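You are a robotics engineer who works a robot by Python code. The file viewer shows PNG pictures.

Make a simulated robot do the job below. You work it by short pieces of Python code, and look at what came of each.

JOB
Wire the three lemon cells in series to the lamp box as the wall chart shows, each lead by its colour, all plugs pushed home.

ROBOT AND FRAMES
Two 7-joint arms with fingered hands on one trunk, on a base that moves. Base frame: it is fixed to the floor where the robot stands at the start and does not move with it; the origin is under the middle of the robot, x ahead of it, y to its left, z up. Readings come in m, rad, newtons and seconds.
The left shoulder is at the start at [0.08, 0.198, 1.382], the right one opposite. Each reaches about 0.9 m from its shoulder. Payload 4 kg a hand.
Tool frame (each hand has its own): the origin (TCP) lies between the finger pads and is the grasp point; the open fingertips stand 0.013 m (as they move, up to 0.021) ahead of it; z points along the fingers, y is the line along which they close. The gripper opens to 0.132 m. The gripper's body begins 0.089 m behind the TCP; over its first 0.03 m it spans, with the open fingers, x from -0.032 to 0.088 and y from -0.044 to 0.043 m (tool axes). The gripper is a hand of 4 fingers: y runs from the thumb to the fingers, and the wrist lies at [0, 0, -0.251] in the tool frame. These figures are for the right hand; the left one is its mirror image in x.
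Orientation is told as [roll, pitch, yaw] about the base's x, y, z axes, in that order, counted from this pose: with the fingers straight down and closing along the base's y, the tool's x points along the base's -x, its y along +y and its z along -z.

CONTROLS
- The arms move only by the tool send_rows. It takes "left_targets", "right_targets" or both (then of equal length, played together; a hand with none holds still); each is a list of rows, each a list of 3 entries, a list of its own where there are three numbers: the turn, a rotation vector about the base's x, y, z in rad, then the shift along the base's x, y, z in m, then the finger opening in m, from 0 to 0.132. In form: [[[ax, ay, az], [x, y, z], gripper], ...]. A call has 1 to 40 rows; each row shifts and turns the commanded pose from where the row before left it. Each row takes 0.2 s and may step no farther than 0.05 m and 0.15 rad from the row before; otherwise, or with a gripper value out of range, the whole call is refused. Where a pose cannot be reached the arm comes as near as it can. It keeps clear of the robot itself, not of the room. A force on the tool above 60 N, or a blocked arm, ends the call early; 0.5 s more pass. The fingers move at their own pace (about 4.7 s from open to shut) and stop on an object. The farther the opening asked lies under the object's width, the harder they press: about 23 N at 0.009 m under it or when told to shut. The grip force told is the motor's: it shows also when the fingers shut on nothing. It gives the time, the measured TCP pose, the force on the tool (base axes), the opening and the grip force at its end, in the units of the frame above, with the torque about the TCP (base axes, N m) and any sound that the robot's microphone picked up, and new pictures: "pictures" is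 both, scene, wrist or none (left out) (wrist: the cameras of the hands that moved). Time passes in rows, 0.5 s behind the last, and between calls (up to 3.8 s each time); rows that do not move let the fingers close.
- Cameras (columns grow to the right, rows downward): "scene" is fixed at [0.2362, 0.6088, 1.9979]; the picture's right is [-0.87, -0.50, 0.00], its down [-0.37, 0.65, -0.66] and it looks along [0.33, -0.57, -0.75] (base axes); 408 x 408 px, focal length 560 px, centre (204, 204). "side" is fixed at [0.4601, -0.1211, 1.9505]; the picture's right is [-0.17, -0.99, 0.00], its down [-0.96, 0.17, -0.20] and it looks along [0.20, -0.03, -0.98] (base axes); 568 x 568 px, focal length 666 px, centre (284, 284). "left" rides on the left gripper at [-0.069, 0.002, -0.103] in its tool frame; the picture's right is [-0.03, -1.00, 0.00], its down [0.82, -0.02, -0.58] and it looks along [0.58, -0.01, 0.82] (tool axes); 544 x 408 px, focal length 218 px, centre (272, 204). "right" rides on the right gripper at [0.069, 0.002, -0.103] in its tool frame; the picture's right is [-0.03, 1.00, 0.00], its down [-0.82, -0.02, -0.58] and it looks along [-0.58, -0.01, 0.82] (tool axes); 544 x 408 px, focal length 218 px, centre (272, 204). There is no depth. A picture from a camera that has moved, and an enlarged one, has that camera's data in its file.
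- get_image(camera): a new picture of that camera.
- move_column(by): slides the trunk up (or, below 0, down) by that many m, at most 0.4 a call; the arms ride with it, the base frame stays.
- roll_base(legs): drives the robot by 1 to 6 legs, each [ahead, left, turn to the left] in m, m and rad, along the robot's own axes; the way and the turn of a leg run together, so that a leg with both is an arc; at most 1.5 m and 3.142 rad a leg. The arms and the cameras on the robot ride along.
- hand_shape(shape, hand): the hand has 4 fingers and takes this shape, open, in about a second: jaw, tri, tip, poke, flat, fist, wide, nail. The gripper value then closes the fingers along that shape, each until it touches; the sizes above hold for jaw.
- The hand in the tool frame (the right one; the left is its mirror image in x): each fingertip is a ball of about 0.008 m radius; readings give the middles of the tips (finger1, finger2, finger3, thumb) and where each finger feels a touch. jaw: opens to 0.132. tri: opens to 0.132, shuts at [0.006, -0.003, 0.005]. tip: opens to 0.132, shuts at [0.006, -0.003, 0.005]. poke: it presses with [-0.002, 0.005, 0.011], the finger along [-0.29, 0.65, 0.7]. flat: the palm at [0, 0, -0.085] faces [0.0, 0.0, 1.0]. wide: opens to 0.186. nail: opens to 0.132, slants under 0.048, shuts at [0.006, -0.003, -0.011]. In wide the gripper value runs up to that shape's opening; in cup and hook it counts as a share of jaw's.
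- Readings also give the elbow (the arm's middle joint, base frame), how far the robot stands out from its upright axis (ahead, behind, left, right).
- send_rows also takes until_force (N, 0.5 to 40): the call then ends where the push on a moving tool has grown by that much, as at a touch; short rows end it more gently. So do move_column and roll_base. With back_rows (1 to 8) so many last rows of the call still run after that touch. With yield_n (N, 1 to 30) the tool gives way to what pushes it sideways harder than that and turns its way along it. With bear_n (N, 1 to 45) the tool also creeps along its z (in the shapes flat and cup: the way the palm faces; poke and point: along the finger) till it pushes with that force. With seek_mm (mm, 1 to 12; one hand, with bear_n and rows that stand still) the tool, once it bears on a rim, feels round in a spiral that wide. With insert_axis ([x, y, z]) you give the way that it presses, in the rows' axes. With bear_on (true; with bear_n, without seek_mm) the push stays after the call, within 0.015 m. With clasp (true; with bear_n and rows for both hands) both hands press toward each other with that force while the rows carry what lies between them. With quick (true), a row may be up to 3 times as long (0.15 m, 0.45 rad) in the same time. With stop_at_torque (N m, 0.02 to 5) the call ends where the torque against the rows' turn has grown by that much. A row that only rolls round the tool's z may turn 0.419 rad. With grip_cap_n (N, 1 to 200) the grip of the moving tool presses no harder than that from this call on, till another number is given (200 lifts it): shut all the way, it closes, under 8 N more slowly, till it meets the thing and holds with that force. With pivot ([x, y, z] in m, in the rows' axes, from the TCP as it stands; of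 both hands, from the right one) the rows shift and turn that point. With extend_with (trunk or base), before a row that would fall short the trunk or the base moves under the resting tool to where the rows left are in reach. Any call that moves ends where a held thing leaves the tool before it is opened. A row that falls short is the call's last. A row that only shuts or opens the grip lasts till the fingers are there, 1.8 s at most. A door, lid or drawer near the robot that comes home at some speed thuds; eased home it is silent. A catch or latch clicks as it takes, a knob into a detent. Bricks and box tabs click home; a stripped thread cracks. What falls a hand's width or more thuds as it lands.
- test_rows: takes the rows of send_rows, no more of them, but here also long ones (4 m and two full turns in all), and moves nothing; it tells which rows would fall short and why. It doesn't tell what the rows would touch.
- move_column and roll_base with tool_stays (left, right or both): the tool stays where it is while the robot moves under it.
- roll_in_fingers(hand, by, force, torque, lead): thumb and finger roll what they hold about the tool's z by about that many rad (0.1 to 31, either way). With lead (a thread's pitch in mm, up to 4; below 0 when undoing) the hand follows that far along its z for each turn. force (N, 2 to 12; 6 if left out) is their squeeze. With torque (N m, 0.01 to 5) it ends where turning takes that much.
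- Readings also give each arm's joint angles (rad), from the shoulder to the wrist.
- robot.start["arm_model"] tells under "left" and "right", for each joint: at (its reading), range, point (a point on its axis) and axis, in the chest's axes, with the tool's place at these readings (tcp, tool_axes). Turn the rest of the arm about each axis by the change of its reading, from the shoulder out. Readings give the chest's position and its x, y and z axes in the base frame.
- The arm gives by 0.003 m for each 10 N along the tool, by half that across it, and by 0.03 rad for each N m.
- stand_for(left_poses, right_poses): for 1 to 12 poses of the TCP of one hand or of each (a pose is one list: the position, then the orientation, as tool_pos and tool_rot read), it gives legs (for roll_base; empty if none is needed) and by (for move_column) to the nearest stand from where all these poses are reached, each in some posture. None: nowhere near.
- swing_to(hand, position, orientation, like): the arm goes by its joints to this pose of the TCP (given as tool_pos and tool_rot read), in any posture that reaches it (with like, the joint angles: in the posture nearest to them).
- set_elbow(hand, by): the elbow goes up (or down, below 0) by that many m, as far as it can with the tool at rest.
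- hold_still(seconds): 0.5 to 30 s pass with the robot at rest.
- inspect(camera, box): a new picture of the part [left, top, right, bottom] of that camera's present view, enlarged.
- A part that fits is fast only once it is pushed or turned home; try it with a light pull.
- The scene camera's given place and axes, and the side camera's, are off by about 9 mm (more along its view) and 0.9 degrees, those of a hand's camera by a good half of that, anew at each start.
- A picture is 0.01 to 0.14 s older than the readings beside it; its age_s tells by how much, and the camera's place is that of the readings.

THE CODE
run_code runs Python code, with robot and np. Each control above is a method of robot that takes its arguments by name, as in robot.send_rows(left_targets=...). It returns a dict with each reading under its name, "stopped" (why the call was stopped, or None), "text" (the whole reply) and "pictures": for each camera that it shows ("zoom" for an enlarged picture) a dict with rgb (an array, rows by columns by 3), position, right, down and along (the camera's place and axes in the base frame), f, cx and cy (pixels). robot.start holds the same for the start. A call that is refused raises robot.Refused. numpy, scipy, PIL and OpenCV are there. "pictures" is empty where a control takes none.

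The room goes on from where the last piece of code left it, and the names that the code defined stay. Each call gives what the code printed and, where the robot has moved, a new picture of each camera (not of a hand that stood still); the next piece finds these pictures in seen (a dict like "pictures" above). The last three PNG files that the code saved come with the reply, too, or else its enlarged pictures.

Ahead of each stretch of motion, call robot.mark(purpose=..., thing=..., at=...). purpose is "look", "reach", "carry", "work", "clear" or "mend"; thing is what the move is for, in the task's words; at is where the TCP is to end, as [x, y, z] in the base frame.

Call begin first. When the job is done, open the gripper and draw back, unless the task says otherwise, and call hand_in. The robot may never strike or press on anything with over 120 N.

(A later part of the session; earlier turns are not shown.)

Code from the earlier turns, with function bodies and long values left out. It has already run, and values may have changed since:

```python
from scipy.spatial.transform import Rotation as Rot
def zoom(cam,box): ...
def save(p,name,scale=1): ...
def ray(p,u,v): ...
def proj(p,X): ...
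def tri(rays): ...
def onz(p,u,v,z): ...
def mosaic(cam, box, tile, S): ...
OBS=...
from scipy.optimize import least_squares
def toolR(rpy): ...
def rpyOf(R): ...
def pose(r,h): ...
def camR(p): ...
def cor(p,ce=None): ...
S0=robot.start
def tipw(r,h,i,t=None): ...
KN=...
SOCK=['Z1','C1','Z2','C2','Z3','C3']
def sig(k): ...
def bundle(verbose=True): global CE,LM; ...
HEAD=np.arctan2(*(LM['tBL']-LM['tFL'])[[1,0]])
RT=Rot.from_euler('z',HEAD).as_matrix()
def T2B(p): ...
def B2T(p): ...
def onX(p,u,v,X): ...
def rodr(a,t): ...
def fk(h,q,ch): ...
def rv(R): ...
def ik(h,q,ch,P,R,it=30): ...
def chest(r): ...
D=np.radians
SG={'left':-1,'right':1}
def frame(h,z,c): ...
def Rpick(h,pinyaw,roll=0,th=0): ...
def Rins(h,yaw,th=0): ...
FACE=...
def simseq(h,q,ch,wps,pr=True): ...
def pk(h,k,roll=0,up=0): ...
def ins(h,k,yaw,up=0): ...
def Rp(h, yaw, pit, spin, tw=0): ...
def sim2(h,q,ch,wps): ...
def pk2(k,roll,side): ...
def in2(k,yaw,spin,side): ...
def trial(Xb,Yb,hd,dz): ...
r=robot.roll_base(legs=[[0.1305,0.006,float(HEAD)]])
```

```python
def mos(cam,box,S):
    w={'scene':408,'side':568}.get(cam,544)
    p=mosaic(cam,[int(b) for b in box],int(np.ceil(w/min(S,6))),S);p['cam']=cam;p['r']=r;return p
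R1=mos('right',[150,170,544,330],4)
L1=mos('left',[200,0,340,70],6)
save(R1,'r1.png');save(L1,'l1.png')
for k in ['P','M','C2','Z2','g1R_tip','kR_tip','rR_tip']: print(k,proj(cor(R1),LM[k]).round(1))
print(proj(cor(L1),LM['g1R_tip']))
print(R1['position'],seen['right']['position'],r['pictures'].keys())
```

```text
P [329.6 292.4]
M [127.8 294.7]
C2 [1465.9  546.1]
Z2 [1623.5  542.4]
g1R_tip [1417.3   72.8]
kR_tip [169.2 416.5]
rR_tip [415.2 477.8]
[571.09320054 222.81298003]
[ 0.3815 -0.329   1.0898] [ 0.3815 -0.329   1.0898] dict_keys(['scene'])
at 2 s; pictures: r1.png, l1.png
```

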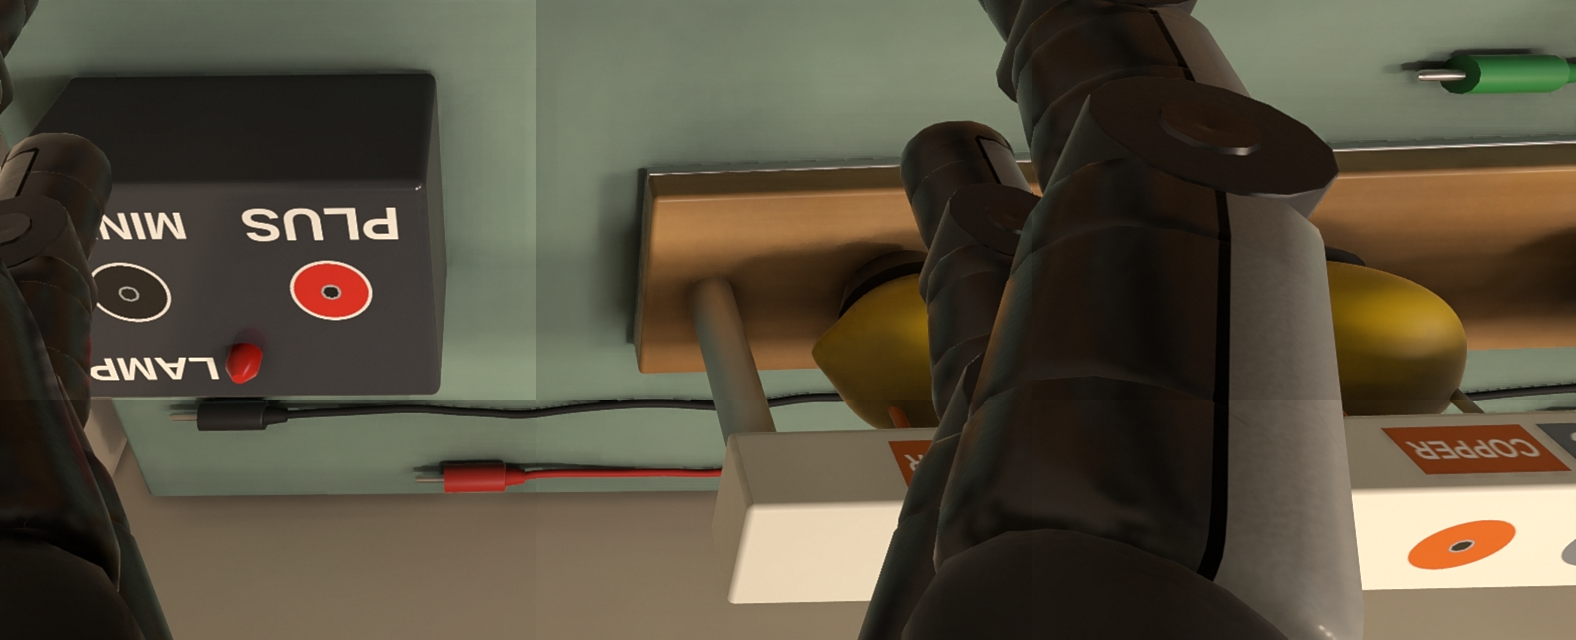

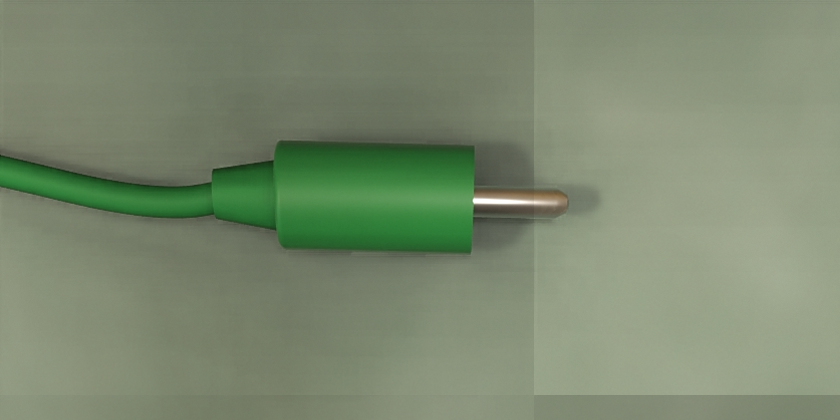

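```python
OBS['P'].append((R1,331.3,291.7));OBS['M'].append((R1,129,293.7));OBS['C2'].append((R1,1462,546));OBS['g1R_tip']+=[(R1,1417,76),(L1,569,203.5)]
OBS['kR_tip'].append((R1,171,417));OBS['rR_tip'].append((R1,415,478))
bundle(['C1','Z2','g1L_tip','g1R_tip'])
from scipy.interpolate import PchipInterpolator
OPEN={'left':0.132,'right':0.132}
def gp(h,side): return np.array([SG[h]*side*.018,0,.005])
def angs(h,R,near):
    # (yaw,pit,spin) of Rp nearest to 'near'
    f=lambda a:np.r_[rv(Rp(h,*a)@R.T),1e-3*(a-near)]
    return least_squares(f,np.array(near,float)).x
ANG={'left':np.array([0,0,0.]),'right':np.array([0,0,-180.])}
def path(h,wps,side,n,ts=None,ease=True):
    # wps: (grip point in table frame, (yaw,pit,spin)); returns n+1 TCP poses
    P0,Rr=pose(r,h);g=gp(h,side)
    K=np.array([np.r_[B2T(P0+Rr@g),ANG[h]]]+[np.r_[G,a] for G,a in wps])
    e=rv(Rr@Rp(h,*ANG[h]).T)
    if ts is None:
        d=[max(np.linalg.norm(b[:3]-a[:3])/.04,np.linalg.norm(D(b[3:]-a[3:]))/.12,1e-3) for a,b in zip(K,K[1:])];ts=np.cumsum(d)/sum(d)
    f=PchipInterpolator(np.r_[0,ts],K)
    v=np.ones(n)
    if ease and n>=5: v[[0,-1]]=.4;v[[1,-2]]=.8
    out=[]
    for t in np.r_[0,np.cumsum(v)/v.sum()]:
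        c=f(min(t,1));R=Rot.from_rotvec(e*(1-t)).as_matrix()@Rp(h,*c[3:]);out.append((T2B(c[:3])-R@g,R))
    return out,np.array(wps[-1][1],float)
def torows(ps,g):
    g=np.broadcast_to(g,(len(ps)-1,))
    return [[rv(b[1]@a[1].T).tolist(),(b[0]-a[0]).tolist(),float(o)] for a,b,o in zip(ps,ps[1:],g)]
def show(hs=('left','right'),side=None):
    print('t',r['time_s'],'stopped',r['stopped'],'chest z',r['chest position'][2],[l for l in r['text'].split('\n') if not l.startswith(('left_','right_','time_s','chest','robot x','stands','trunk tr'))])
    for h in hs:
        P,R=pose(r,h)
        print(h,'G',B2T(P+R@gp(h,SIDE[h])).round(4),'rot err',(RT.T@rv(R@Rp(h,*ANG[h]).T)).round(3),'F',(RT.T@r[h+'_force']).round(1),'T',r[h+'_torque'],'open',r[h+'_opening'],r[h+'_gripper_force'],'q',np.round(r[h+'_joint angles'],2))
        print('   ',r[h+'_fingertips'],{k:v for k,v in r.items() if k.startswith(h) and k not in S0})
SIDE={'left':1,'right':1}
def go(plans,grip=None,test=False,**kw):
    global r
    a={}
    for h,(ps,an) in plans.items():
        g=(grip or {}).get(h,OPEN[h]);a[h+'_targets']=torows(ps,g)
    mt=max(np.linalg.norm(x[0]) for v in a.values() for x in v);ms=max(np.linalg.norm(x[1]) for v in a.values() for x in v)
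    if test:
        print('max step',round(mt,3),round(ms,3),robot.test_rows(**a)['text']);return
    r=robot.send_rows(**a,**kw)
    for h,(ps,an) in plans.items(): ANG[h]=an;OPEN[h]=a[h+'_targets'][-1][2]
    show(plans.keys())
pl={'left':path('left',[([-.236,-.064,.205],[0,8,90])],1,15),'right':path('right',[([-.236,-.325,.205],[0,8,-90])],1,15)}
go(pl,test=True)
go(pl,{'left':.026,'right':.026})
```

```text
bad []
scene [-0.0041 -0.0014  0.0069  0.0013 -0.0054  0.0053] [0.0029 0.0026 0.0033 0.0019 0.0022 0.0025]
side [ 0.0033  0.001  -0.0026 -0.0006 -0.0056  0.0012] [0.0023 0.0028 0.0023 0.0028 0.0021 0.0026]
left [ 0.0041  0.003  -0.0037 -0.0042  0.0011  0.0023] [0.0011 0.001  0.001  0.0052 0.0053 0.0043]
right [-0.0013  0.0014 -0.005  -0.0022  0.0024 -0.0077] [0.0007 0.0008 0.001  0.0028 0.0019 0.0022]
C1 [ 0.6847 -0.0111  0.9688] [0.0009 0.0009 0.0012]
Z2 [ 0.6661 -0.099   0.9689] [0.0008 0.0008 0.0012]
g1L_tip [0.6672 0.2266 0.8564] [0.0013 0.0013 0.0014]
g1R_tip [ 0.5936 -0.0816  0.8565] [0.0008 0.0007 0.0014]
max step 0.118 0.027 every row is in reach
left fingertips at the last pose, as now bent (base frame): [[0.583, 0.218, 1.045], [0.575, 0.183, 1.045], [0.718, 0.149, 1.066], [0.726, 0.184, 1.066]]
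right fingertips at the last pose, as now bent (base frame): [[0.522, -0.035, 1.046], [0.531, 0.0, 1.046], [0.673, -0.034, 1.067], [0.665, -0.069, 1.067]]
t 6.0 stopped None chest z 1.3868 ["left joints allow a turn about the tool's z of: [1.571, -4.538]", "right joints allow a turn about the tool's z of: [3.665, -2.793]"]
left G [-0.2397 -0.0618  0.2048] rot err [ 0.005 -0.004 -0.003] F [ 0.1  0.3 -0.3] T [0.02, -0.01, 0.02] open 0.0265 0.1 q [ 0.32 -0.4   1.31  1.29  1.87  2.88 -1.61]
    [[-0.0181, 0.0206, 0.0051], [0.0179, 0.0208, 0.0043], [0.0167, -0.0208, 0.0049], [-0.0173, -0.0212, 0.0046]] {"left joints allow a turn about the tool's z of": [1.571, -4.538]}
right G [-0.2391 -0.3226  0.2074] rot err [ 0.004  0.002 -0.001] F [-0.3 -0.9  0.3] T [0.02, -0.01, 0.01] open 0.0253 0.0 q [-0.69 -0.06  1.26  0.89  1.98  2.61 -0.42]
    [[0.0176, 0.0211, 0.005], [-0.0183, 0.0213, 0.0048], [-0.0184, -0.021, 0.0048], [0.0177, -0.0213, 0.0046]] {"right joints allow a turn about the tool's z of": [3.665, -2.793]}
at 6 s; pictures: scene, right, left, side
```

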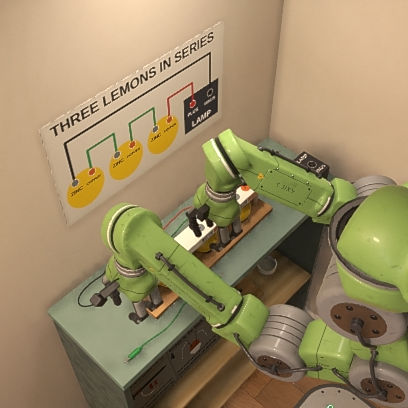

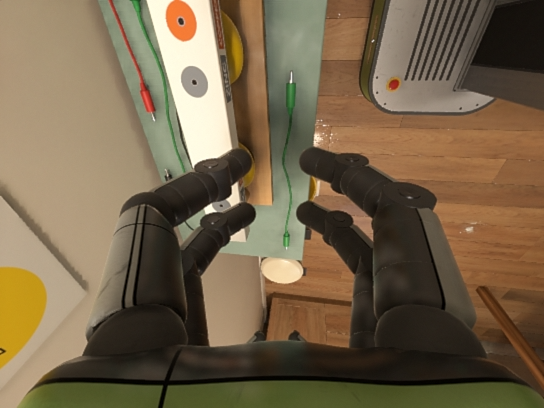

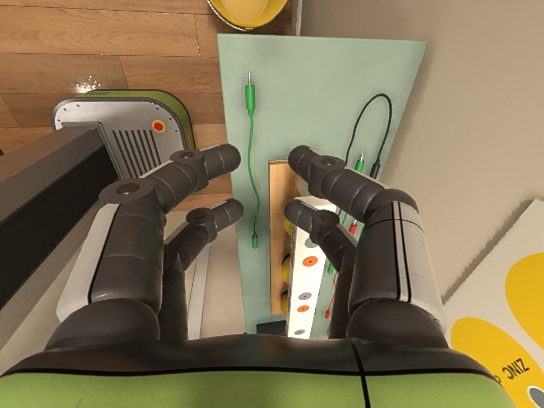

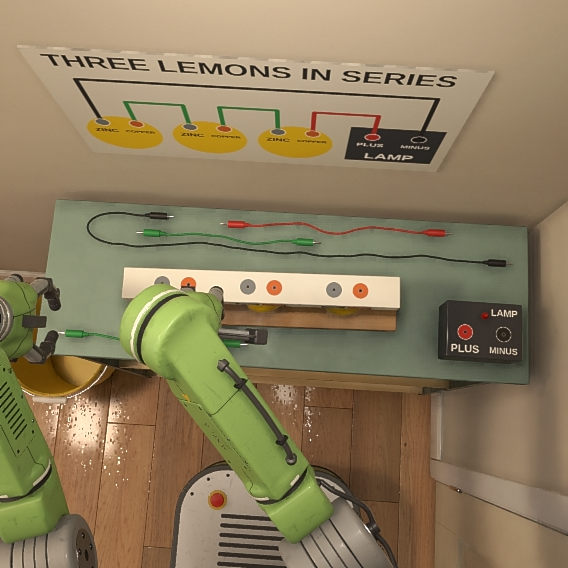

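```python
R2=mos('right',[80,0,480,300],3.5)
L2=mos('left',[50,50,450,350],3.5)
save(R2,'r2.png');save(L2,'l2.png')
A4=mos('scene',[75,130,265,335],6);save(A4,'a4.png')
def pred(p):
    H,W=p['rgb'].shape[:2];q=cor(p)
    print(p['cam'],{k:proj(q,X).round(0).tolist() for k,X in LM.items() if (X-q['position'])@q['along']>0 and 0<proj(q,X)[0]<W and 0<proj(q,X)[1]<H})
pred(R2);pred(L2)
```

```text
right {'Z1': [489.0, 724.0], 'C1': [466.0, 620.0], 'Z2': [391.0, 292.0], 'C2': [343.0, 79.0], 'g1L_tip': [719.0, 875.0], 'g1R_tip': [734.0, 248.0], 'g2L_tip': [386.0, 702.0], 'kL_tip': [296.0, 593.0], 'rL_tip': [256.0, 426.0], 'tFL': [775.0, 911.0], 'tBL': [369.0, 871.0], 'barFL': [579.0, 850.0], 'barBL': [461.0, 843.0], 'brdFL': [670.0, 720.0]}
left {'Z1': [926.0, 673.0], 'C1': [915.0, 742.0], 'Z2': [897.0, 865.0], 'C2': [890.0, 909.0], 'Z3': [878.0, 991.0], 'C3': [873.0, 1022.0], 'P': [782.0, 1048.0], 'g1L_tip': [703.0, 79.0], 'g1R_tip': [723.0, 705.0], 'g2L_tip': [1102.0, 361.0], 'g2R_tip': [982.0, 789.0], 'kL_tip': [1126.0, 474.0], 'kR_tip': [905.0, 1006.0], 'rL_tip': [1074.0, 594.0], 'rR_tip': [971.0, 944.0], 'tBR': [968.0, 1000.0], 'barFL': [875.0, 555.0], 'barBL': [1009.0, 543.0], 'brdFL': [773.0, 403.0], 'brdFR': [779.0, 928.0], 'boxFL': [734.0, 1036.0], 'boxBL': [845.0, 1019.0], 'tFR': [695.0, 1041.0]}
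at 6 s; pictures: r2.png, l2.png, a4.png
```

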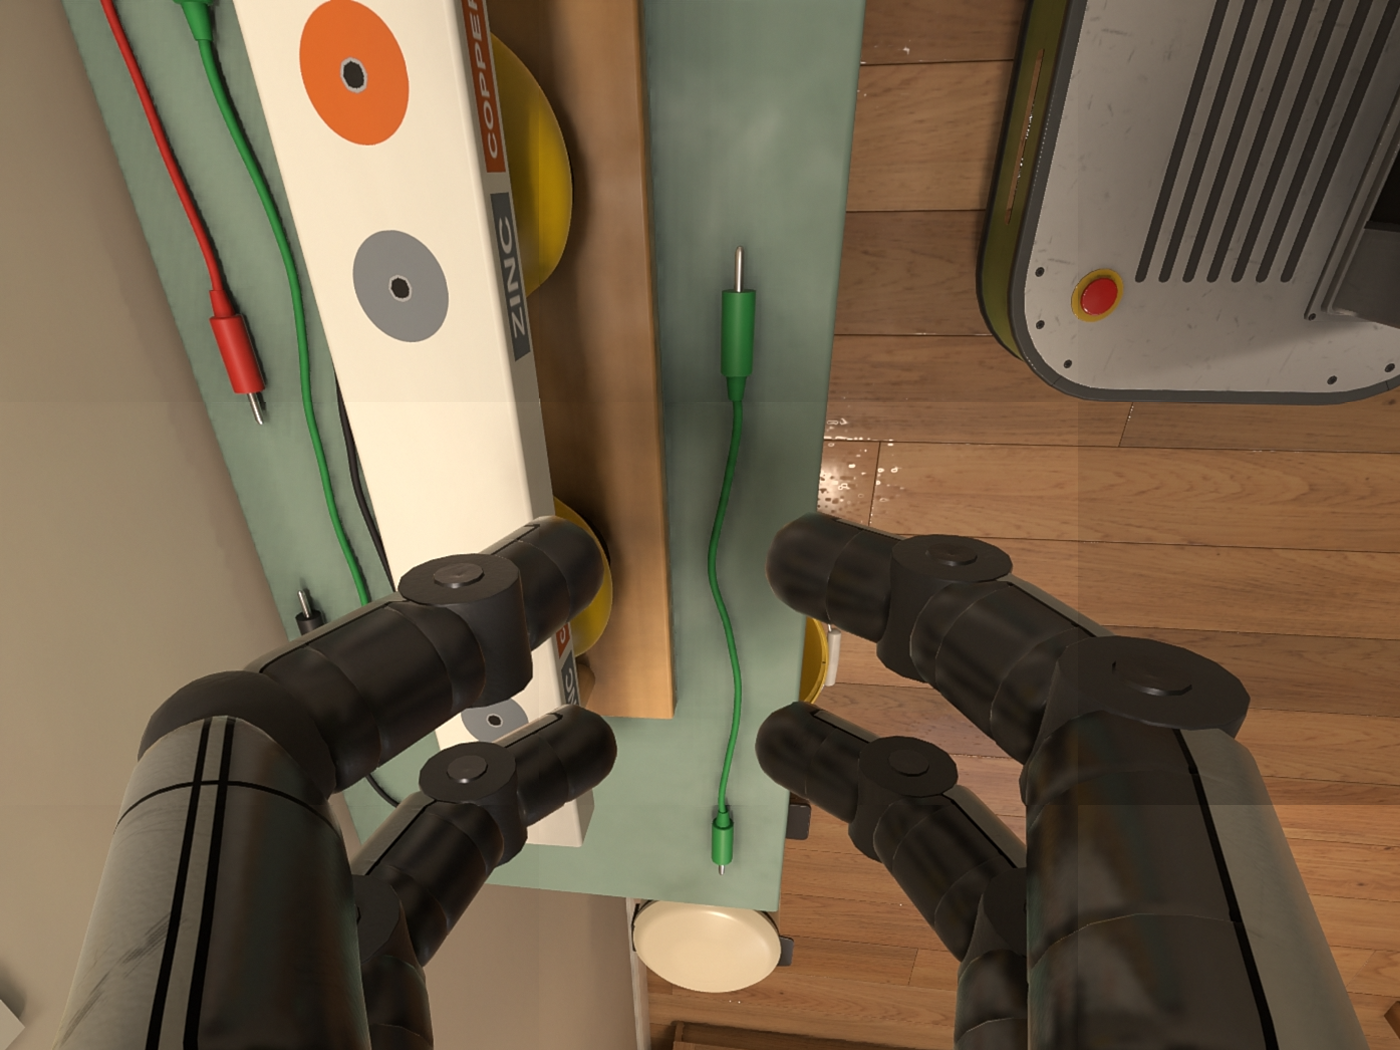

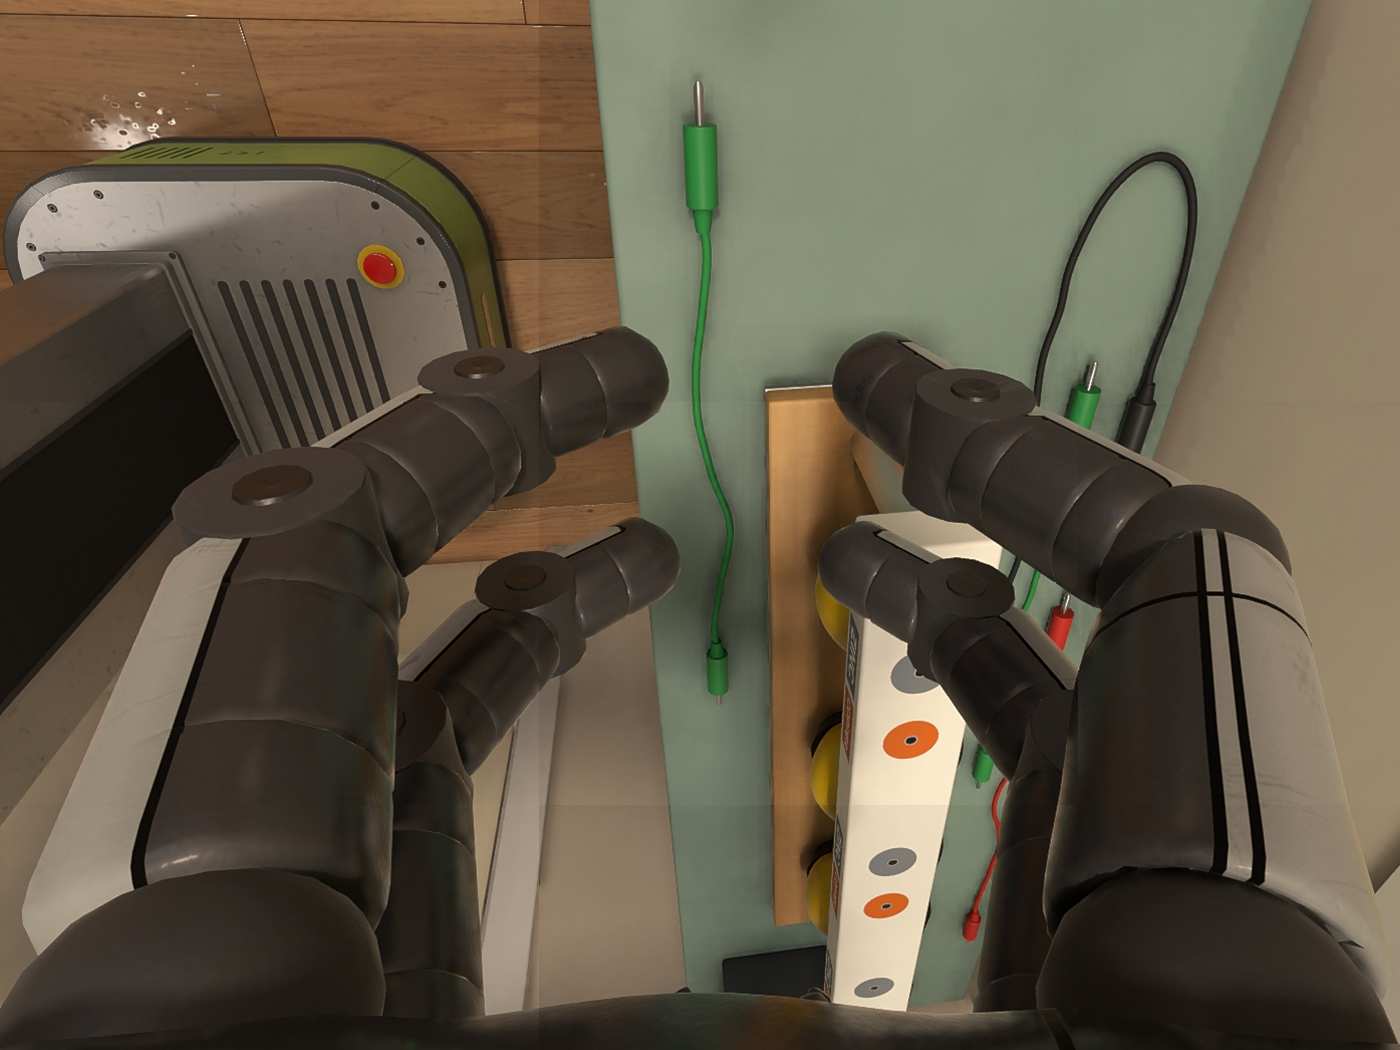

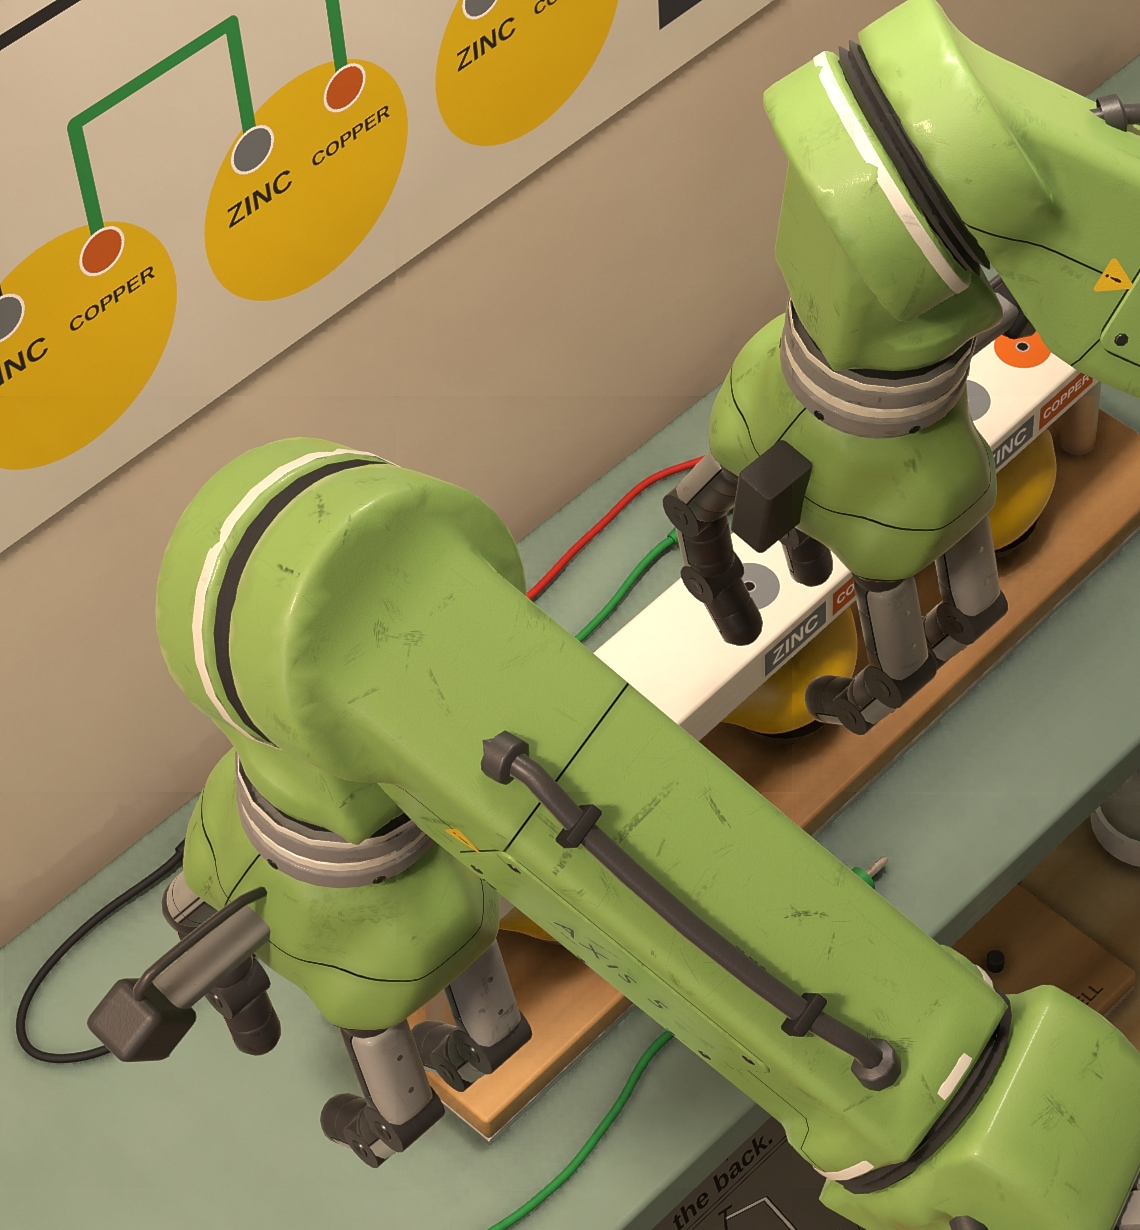

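```python
def add(p,d):
    for k,uv in d.items(): OBS.setdefault(k,[]).append((p,*uv))
add(R2,{'C2':(354,75),'Z2':(400.5,288),'Z1':(494.5,720.5),'g1R_tip':(739.5,246),'g1L_tip':(722,875),'rL_tip':(260.5,424),'kL_tip':(303,589)})
add(L2,{'Z1':(920,673),'C1':(911,740.7),'Z2':(893,862.3),'C2':(886.3,906.3),'Z3':(874,988),'g1L_tip':(698.5,80),'g1R_tip':(718.5,704),'g2L_tip':(1095,361),'rL_tip':(1067.5,594)})
for i,uv in enumerate([(617,378),(637,561),(860,564),(884,383)]): KN.append((L2,*uv,tipw(r,'left',i),0.0006))
for i,uv in enumerate([(818,565),(797,744),(574,746),(553,568)]): KN.append((R2,*uv,tipw(r,'right',i),0.0006))
bundle(SOCK+['g1L_tip','g1R_tip'])
def intool(p,h,u,v,ax,val,rr=None):
    P,R=pose(rr or p['r'],h);o,d=ray(cor(p),u,v);o=R.T@(o-P);d=R.T@d;return o+d*(val-o[ax])/d[ax]
for x in (.027,.029,.031):
    print(x,intool(R2,'right',951,550,0,x).round(4),intool(R2,'right',911,761,0,x-.036).round(4),intool(R2,'right',1152,674,0,x+.001).round(4),intool(R2,'right',1250,700,0,x).round(4),intool(R2,'right',458,573,0,x).round(4))
for k in LM: print(k,B2T(LM[k]).round(4),end='; ')
```

```text
bad [('kn', 'right', array([-0.2, -2.7]))]
scene [-0.005  -0.0002  0.0077  0.0023 -0.0048  0.0014] [0.0024 0.0022 0.0018 0.0016 0.0018 0.0016]
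side [ 0.0013  0.0001 -0.0034 -0.0015 -0.0035 -0.0026] [0.0018 0.0024 0.0014 0.0023 0.0017 0.0016]
left [ 0.0032  0.0026 -0.0041 -0.0072  0.0079  0.001 ] [0.0005 0.0005 0.0006 0.0022 0.0022 0.0022]
right [-0.0029  0.0038 -0.0057  0.0024  0.0043 -0.0118] [0.0004 0.0005 0.0007 0.002  0.0014 0.0014]
Z1 [0.6923 0.0281 0.9691] [0.0005 0.0005 0.0007]
C1 [ 0.6841 -0.011   0.9691] [0.0004 0.0005 0.0007]
Z2 [ 0.6659 -0.099   0.9692] [0.0004 0.0004 0.0007]
C2 [ 0.6578 -0.1381  0.9691] [0.0005 0.0004 0.0007]
Z3 [ 0.6396 -0.2261  0.9692] [0.0005 0.0005 0.0008]
C3 [ 0.6314 -0.2652  0.9692] [0.0006 0.0005 0.0008]
g1L_tip [0.6657 0.2262 0.8567] [0.0006 0.0006 0.0009]
g1R_tip [ 0.5932 -0.082   0.8567] [0.0004 0.0004 0.0009]
0.027 [ 0.027   0.0369 -0.0093] [-0.009   0.037  -0.0107] [ 0.028   0.0469 -0.0431] [ 0.027   0.055  -0.0464] [ 0.027  -0.0298 -0.015 ]
0.029 [ 0.029   0.0351 -0.014 ] [-0.007   0.0361 -0.0132] [ 0.03    0.0446 -0.0462] [ 0.029   0.0524 -0.0493] [ 0.029  -0.0284 -0.0194]
0.031 [ 0.031   0.0334 -0.0187] [-0.005   0.0351 -0.0156] [ 0.032   0.0423 -0.0494] [ 0.031   0.0498 -0.0522] [ 0.031  -0.027  -0.0238]
Z1 [-0.1622 -0.2229  0.1191]; C1 [-0.161  -0.2628  0.1191]; Z2 [-0.1583 -0.3526  0.1192]; C2 [-0.1571 -0.3926  0.1191]; Z3 [-0.1544 -0.4824  0.1192]; C3 [-0.1533 -0.5224  0.1192]; P [-0.1964 -0.6955  0.0611]; M [-0.1965 -0.7556  0.0611]; g1L_tip [-0.234  -0.0364  0.0067]; g1R_tip [-0.233  -0.353   0.0067]; g2L_tip [-0.0532 -0.1464  0.0067]; g2R_tip [-0.0524 -0.4632  0.0067]; kL_tip [-0.0222 -0.209   0.0066]; kR_tip [-0.0675 -0.7895  0.0067]; rL_tip [-0.0295 -0.2888  0.0067]; rR_tip [-0.0211 -0.686   0.0066]; tFL [-0.2694  0.     -0.0016]; tBL [-0.0009  0.001  -0.0016]; tBR [ 0.0025 -0.8176 -0.0016]; barFL [-0.1878 -0.1646  0.1179]; barBL [-0.1408 -0.1631  0.1186]; barFR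 [-0.1745 -0.5827  0.118 ]; barBR [-0.1278 -0.5812  0.1175]; brdFL [-0.2087 -0.1555  0.0176]; brdFR [-0.1951 -0.5933  0.0181]; boxFL [-0.2339 -0.6676  0.0584]; boxBL [-0.1466 -0.6678  0.0579]; boxBR [-0.1471 -0.7857  0.0584]; boxFR [-0.2353 -0.7849  0.0593]; chZ1 [ 0.0116 -0.159   0.2981]; chM [ 0.0139 -0.5708  0.2982]; chZ3 [ 0.0131 -0.3886  0.2982]; chTL [ 0.0108 -0.1588  0.4088]; chTR [ 0.0135 -0.571   0.4088]; tFR [-0.2659 -0.8177 -0.0016];
at 6 s; pictures: none, as the robot has not moved
```

```python
r=robot.move_column(by=-0.16);show()
R3=mos('right',[130,0,410,280],4)
L3=mos('left',[130,0,410,280],4)
save(R3,'r3.png');save(L3,'l3.png');pred(R3);pred(L3)
```

```text
t 8.5 stopped None chest z 1.2311 []
left G [-0.2387 -0.063   0.0455] rot err [ 0.005 -0.002 -0.001] F [ 0.5 -0.7 -0.5] T [0.01, 0.01, 0.02] open 0.0265 0.1 q [ 0.32 -0.39  1.3   1.29  1.89  2.86 -1.59]
    [[-0.0181, 0.0206, 0.0051], [0.0179, 0.0208, 0.0043], [0.0167, -0.0208, 0.0049], [-0.0173, -0.0212, 0.0046]] {}
right G [-0.2406 -0.3235  0.0469] rot err [ 0.004  0.002 -0.001] F [ 0.4 -0.1  0.7] T [-0.01, -0.01, 0.02] open 0.0253 0.2 q [-0.69 -0.06  1.22  0.92  1.97  2.61 -0.43]
    [[0.0176, 0.0211, 0.005], [-0.0183, 0.0213, 0.0048], [-0.0184, -0.021, 0.0048], [0.0177, -0.0213, 0.0046]] {}
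right {'g1R_tip': [581.0, 364.0], 'g2L_tip': [32.0, 1077.0]}
left {'g1L_tip': [541.0, 390.0], 'tFL': [278.0, 84.0], 'brdFL': [650.0, 965.0]}
at 9 s; pictures: scene, right, left, side, r3.png, l3.png
```

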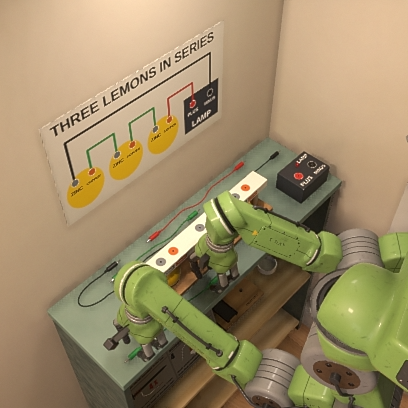

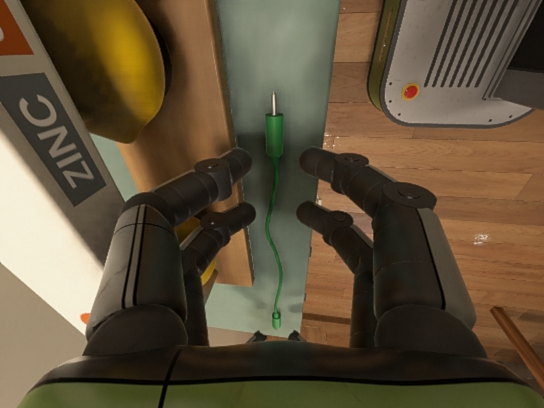

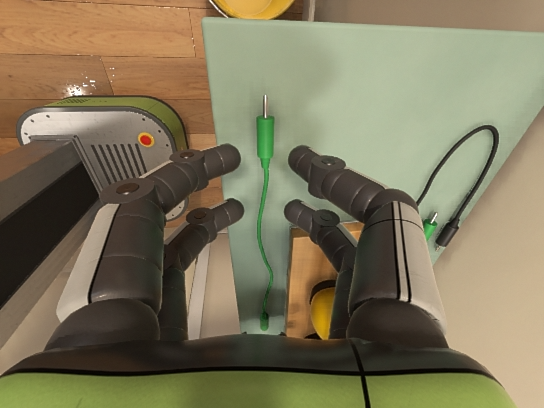

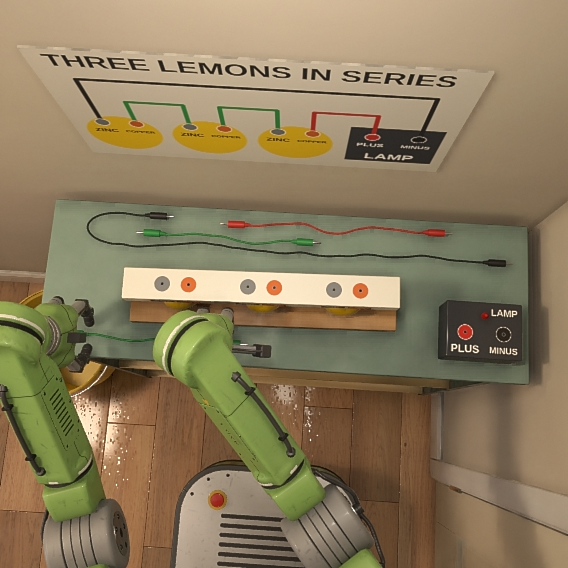

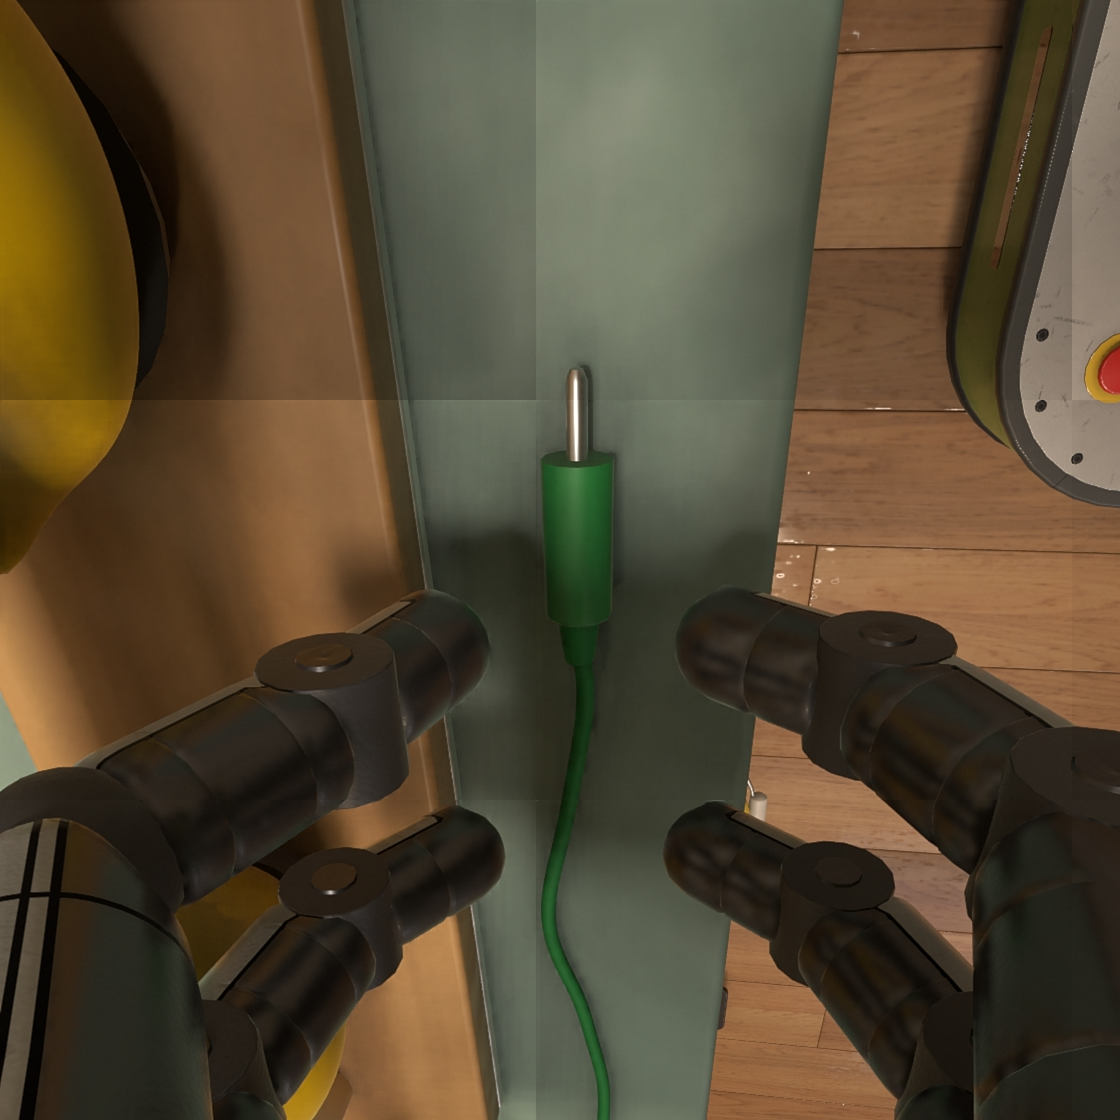

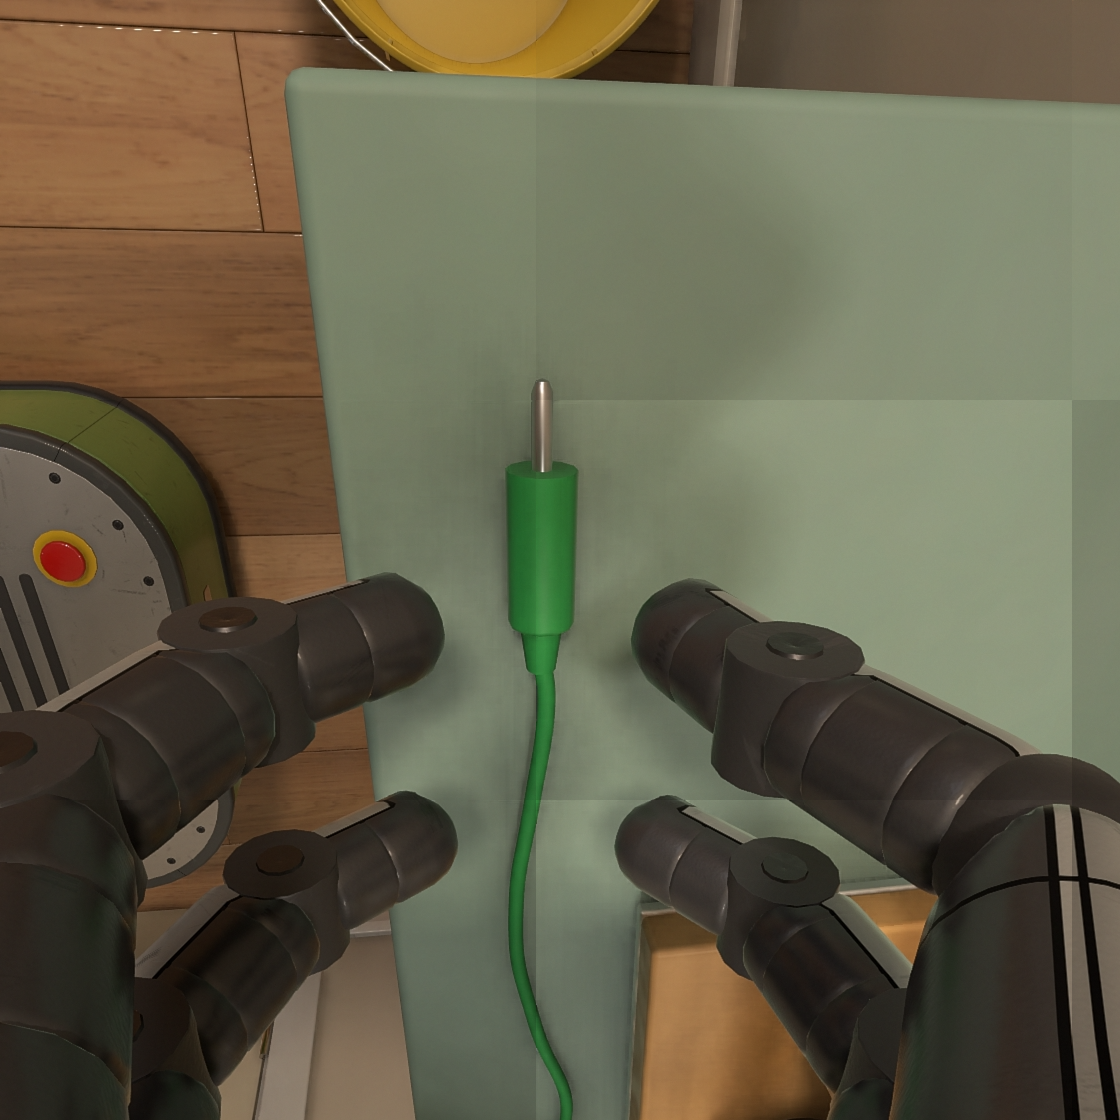

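```python
def tz(p,u,v,z): return B2T(onz(cor(p),u,v,0.85+z))
for p,pts in ((R3,[(577,367),(577.5,459),(580,621)]),(L3,[(542,379),(542,470),(541.5,627)])):
    print([tz(p,*uv,.0065).round(4) for uv in pts])
print('dia',np.linalg.norm(tz(R3,541.5,460,.0065)-tz(R3,613.5,459,.0065)),np.linalg.norm(tz(L3,506,470,.0065)-tz(L3,577.5,470,.0065)))
b=tz(R3,399,400,0);print(b,onX(R3,355,400,b[0]),onX(R3,385,400,b[0]))
for h in ('left','right'):
    print(h,[(fk(h,x[h+'_joint angles'],chest(x))[0]-x[h+'_tool_pos']).round(4) for x in (S0,R1['r'],R2['r'],r)])
```

```text
[array([-0.2324, -0.3525,  0.0065]), array([-0.2323, -0.3385,  0.0065]), array([-0.2325, -0.3094,  0.0065])]
[array([-0.2339, -0.0348,  0.0065]), array([-0.2337, -0.0485,  0.0065]), array([-0.2335, -0.0763,  0.0065])]
dia 0.01234258121998235 0.011971931329026093
[-0.19996816 -0.34626353  0.        ] [-0.19996816 -0.34991666  0.0211185 ] [-0.19996816 -0.34753441  0.00734687]
left [array([-0.0004,  0.0012,  0.0019]), array([-0.0023,  0.0011,  0.001 ]), array([ 0.0006, -0.0008,  0.0013]), array([-0.0029,  0.0017,  0.0007])]
right [array([-0.0008,  0.0009,  0.0021]), array([-0.0019,  0.0012,  0.0022]), array([-0.0011, -0.0008, -0.0004]), array([-0.0024,  0.0006,  0.0002])]
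at 9 s; pictures: none, as the robot has not moved
```

```python
pl={'left':path('left',[([-.2337,-.063,.0085],[0,2,90])],1,7),'right':path('right',[([-.2340,-.325,.0102],[0,7,-90])],1,7)}
go(pl,test=True)
go(pl,{'left':.020,'right':.019},until_force=3)
R4=mos('right',[190,90,360,250],6)
L4=mos('left',[190,90,360,250],6)
save(np.hstack([L4['rgb'],R4['rgb']]),'lr4.png',0.7)
```

```text
max step 0.02 0.007 every row is in reach
left fingertips at the last pose, as now bent (base frame): [[0.639, 0.206, 0.858], [0.631, 0.171, 0.858], [0.672, 0.161, 0.86], [0.68, 0.196, 0.859]]
right fingertips at the last pose, as now bent (base frame): [[0.579, -0.05, 0.858], [0.587, -0.015, 0.858], [0.628, -0.025, 0.863], [0.619, -0.06, 0.863]]
t 11.0 stopped stopped in row 7 (right hand): the force on the tool changed by as much as was asked; the commanded pose now lies on the row's line, as far along as the tool got chest z 1.2346 ["left joints allow a turn about the tool's z of: [1.745, -4.538]", "right joints allow a turn about the tool's z of: [3.665, -2.967]", "stopped in row 7 (right hand): the force on the tool changed by as much as was asked; the commanded pose now lies on the row's line, as far along as the tool got"]
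left G [-0.2342 -0.0632  0.0094] rot err [-0.004  0.002 -0.004] F [ 0.3  0.5 -0.3] T [0.04, 0.02, -0.01] open 0.02 0.1 q [ 0.3  -0.31  1.23  1.15  1.93  2.78 -1.51]
    [[-0.0182, 0.0186, 0.0041], [0.0174, 0.0176, 0.0049], [0.018, -0.0177, 0.0048], [-0.0182, -0.0179, 0.0046]] {"left joints allow a turn about the tool's z of": [1.745, -4.538]}
right G [-0.2336 -0.3254  0.0126] rot err [ 0.003 -0.001 -0.001] F [-1.7 -0.9  0. ] T [0.01, 0.0, 0.0] open 0.0176 0.0 q [-0.68 -0.02  1.06  0.99  2.07  2.51 -0.35]
    [[0.0182, 0.0185, 0.0048], [-0.018, 0.0186, 0.0051], [-0.0185, -0.0164, 0.0052], [0.0181, -0.0168, 0.0069]] {'right_touch': [None, None, [-0.0192, -0.0301, 0.0029], None], "right joints allow a turn about the tool's z of": [3.665, -2.967]}
at 11 s; pictures: scene, right, left, side, lr4.png
```

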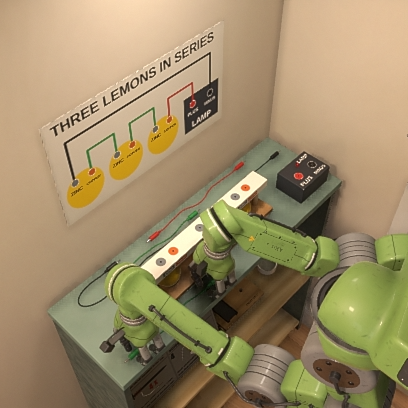

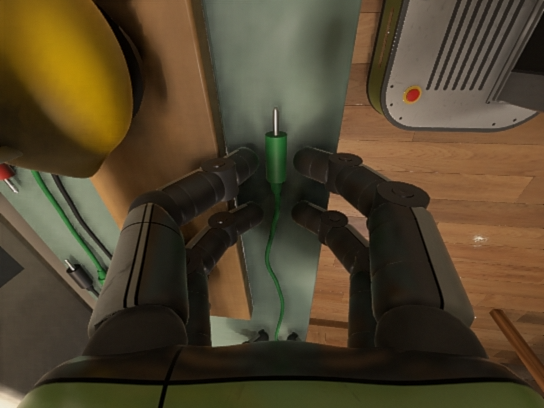

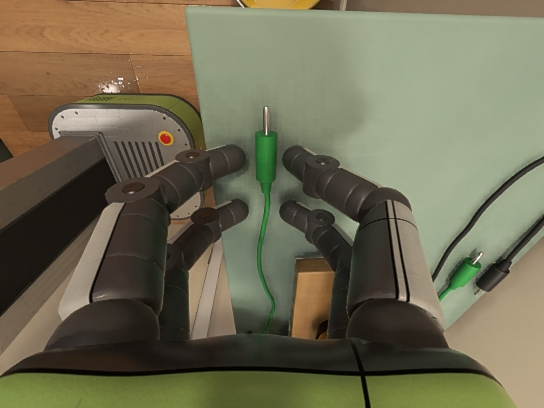

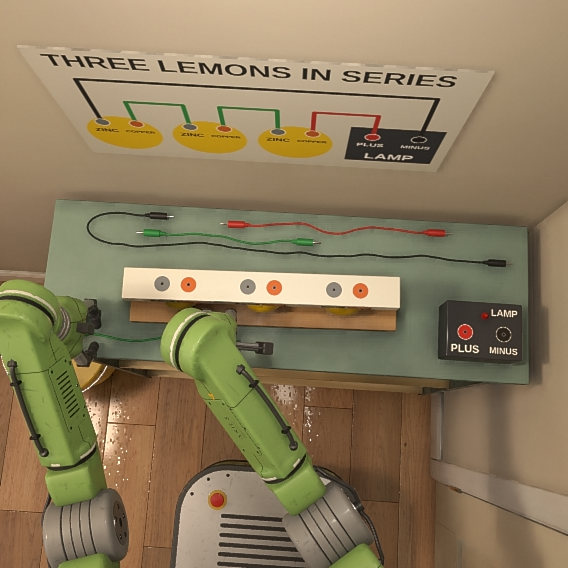

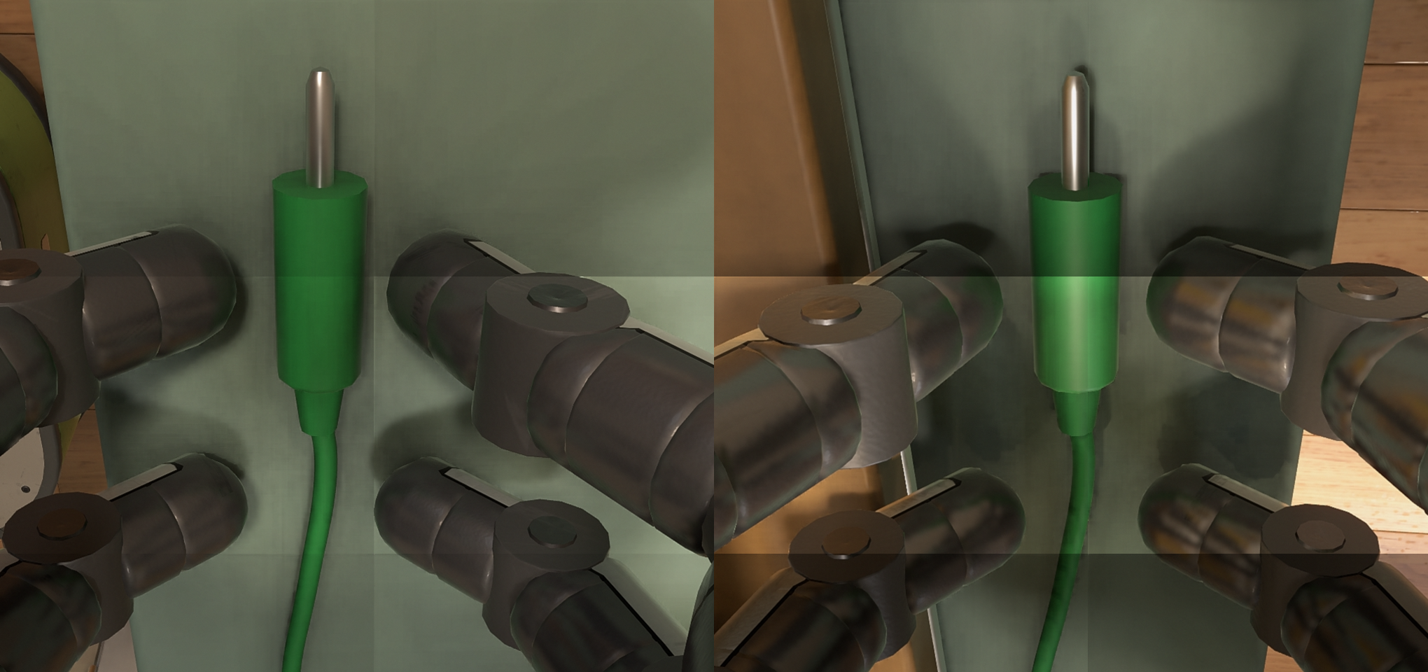

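```python
def rel(moves,**kw):
    # moves: hand -> list of (shift in table frame, opening[, rotvec in table frame])
    global r
    a={h+'_targets':[[(RT@np.array(m[2] if len(m)>2 else [0,0,0.])).tolist(),(RT@np.array(m[0],float)).tolist(),float(m[1])] for m in ms] for h,ms in moves.items()}
    r=robot.send_rows(**a,**kw)
    for h,ms in moves.items(): OPEN[h]=ms[-1][1]
    show(moves.keys())
def show(hs=('left','right')):
    print('t',r['time_s'],'chest z',r['chest position'][2],[l for l in r['text'].split('\n') if not l.startswith(('left_','right_','time_s','chest','robot x','stands','trunk tr','left joints al','right joints al'))])
    for h in hs:
        P,R=pose(r,h)
        print(h,'G',B2T(P+R@gp(h,SIDE[h])).round(4),'rot err',(RT.T@rv(R@Rp(h,*ANG[h]).T)).round(3),'F',(RT.T@r[h+'_force']).round(1),'T',(RT.T@r[h+'_torque']).round(2),'open',r[h+'_opening'],r[h+'_gripper_force'],'q',np.round(r[h+'_joint angles'],2))
        print('   ',r[h+'_fingertips'],{k:v for k,v in r.items() if k.startswith(h+'_') and k not in S0})
def hz(h,box=(185,95,365,230)):
    p=zoom(h,box);p['cam']=h;p['r']=r;return p
def both(name='h.png',box=(185,95,365,230)):
    a,b=hz('left',box),hz('right',box);save(np.hstack([a['rgb'],b['rgb']]),name);return a,b
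robot.mark(purpose='reach',thing='both plugs of the front green lead',at=T2B([-.2346,-.307,.015]).round(4).tolist())
O=[0,0,0]
rel({'left':[([.0005,0,-.0005],.016),([0,0,-.0004],.016),(O,.003),(O,.003)],'right':[([-.0008,0,-.001],.0145),([0,0,-.0014],.0145),(O,.003),(O,.003)]})
both();
```

```text
t 13.1 chest z 1.2372 []
left G [-0.2342 -0.0625  0.0094] rot err [-0.004  0.002 -0.004] F [-1.3  0.2  0.6] T [ 0.05 -0.01  0.01] open 0.0061 12.0 q [ 0.3  -0.31  1.23  1.14  1.96  2.75 -1.48]
    [[-0.0184, 0.0111, 0.0045], [0.0181, 0.006, 0.0026], [0.0175, -0.0051, 0.003], [-0.0182, -0.0097, 0.0046]] {'left_mean force': [-0.23, -0.05, 0.67], 'left_touch': [[-0.0185, 0.007, 0.0058], None, None, [-0.0181, -0.0047, 0.0054]]}
right G [-0.2347 -0.3249  0.0103] rot err [ 0.001 -0.001 -0.001] F [-0.9 -0.3  3.2] T [-0.03 -0.01 -0.01] open 0.0069 5.1 q [-0.68 -0.02  1.05  1.    2.08  2.5  -0.34]
    [[0.0178, 0.0109, 0.0057], [-0.0181, 0.0064, 0.0029], [-0.0187, -0.0063, 0.0044], [0.0177, -0.0113, 0.0046]] {'right_mean force': [-0.28, -0.05, 2.22], 'right_touch': [[0.0173, 0.0046, 0.0063], None, None, [0.0184, -0.0068, 0.0085]]}
at 14 s; pictures: scene, right, left, side, h.png
```

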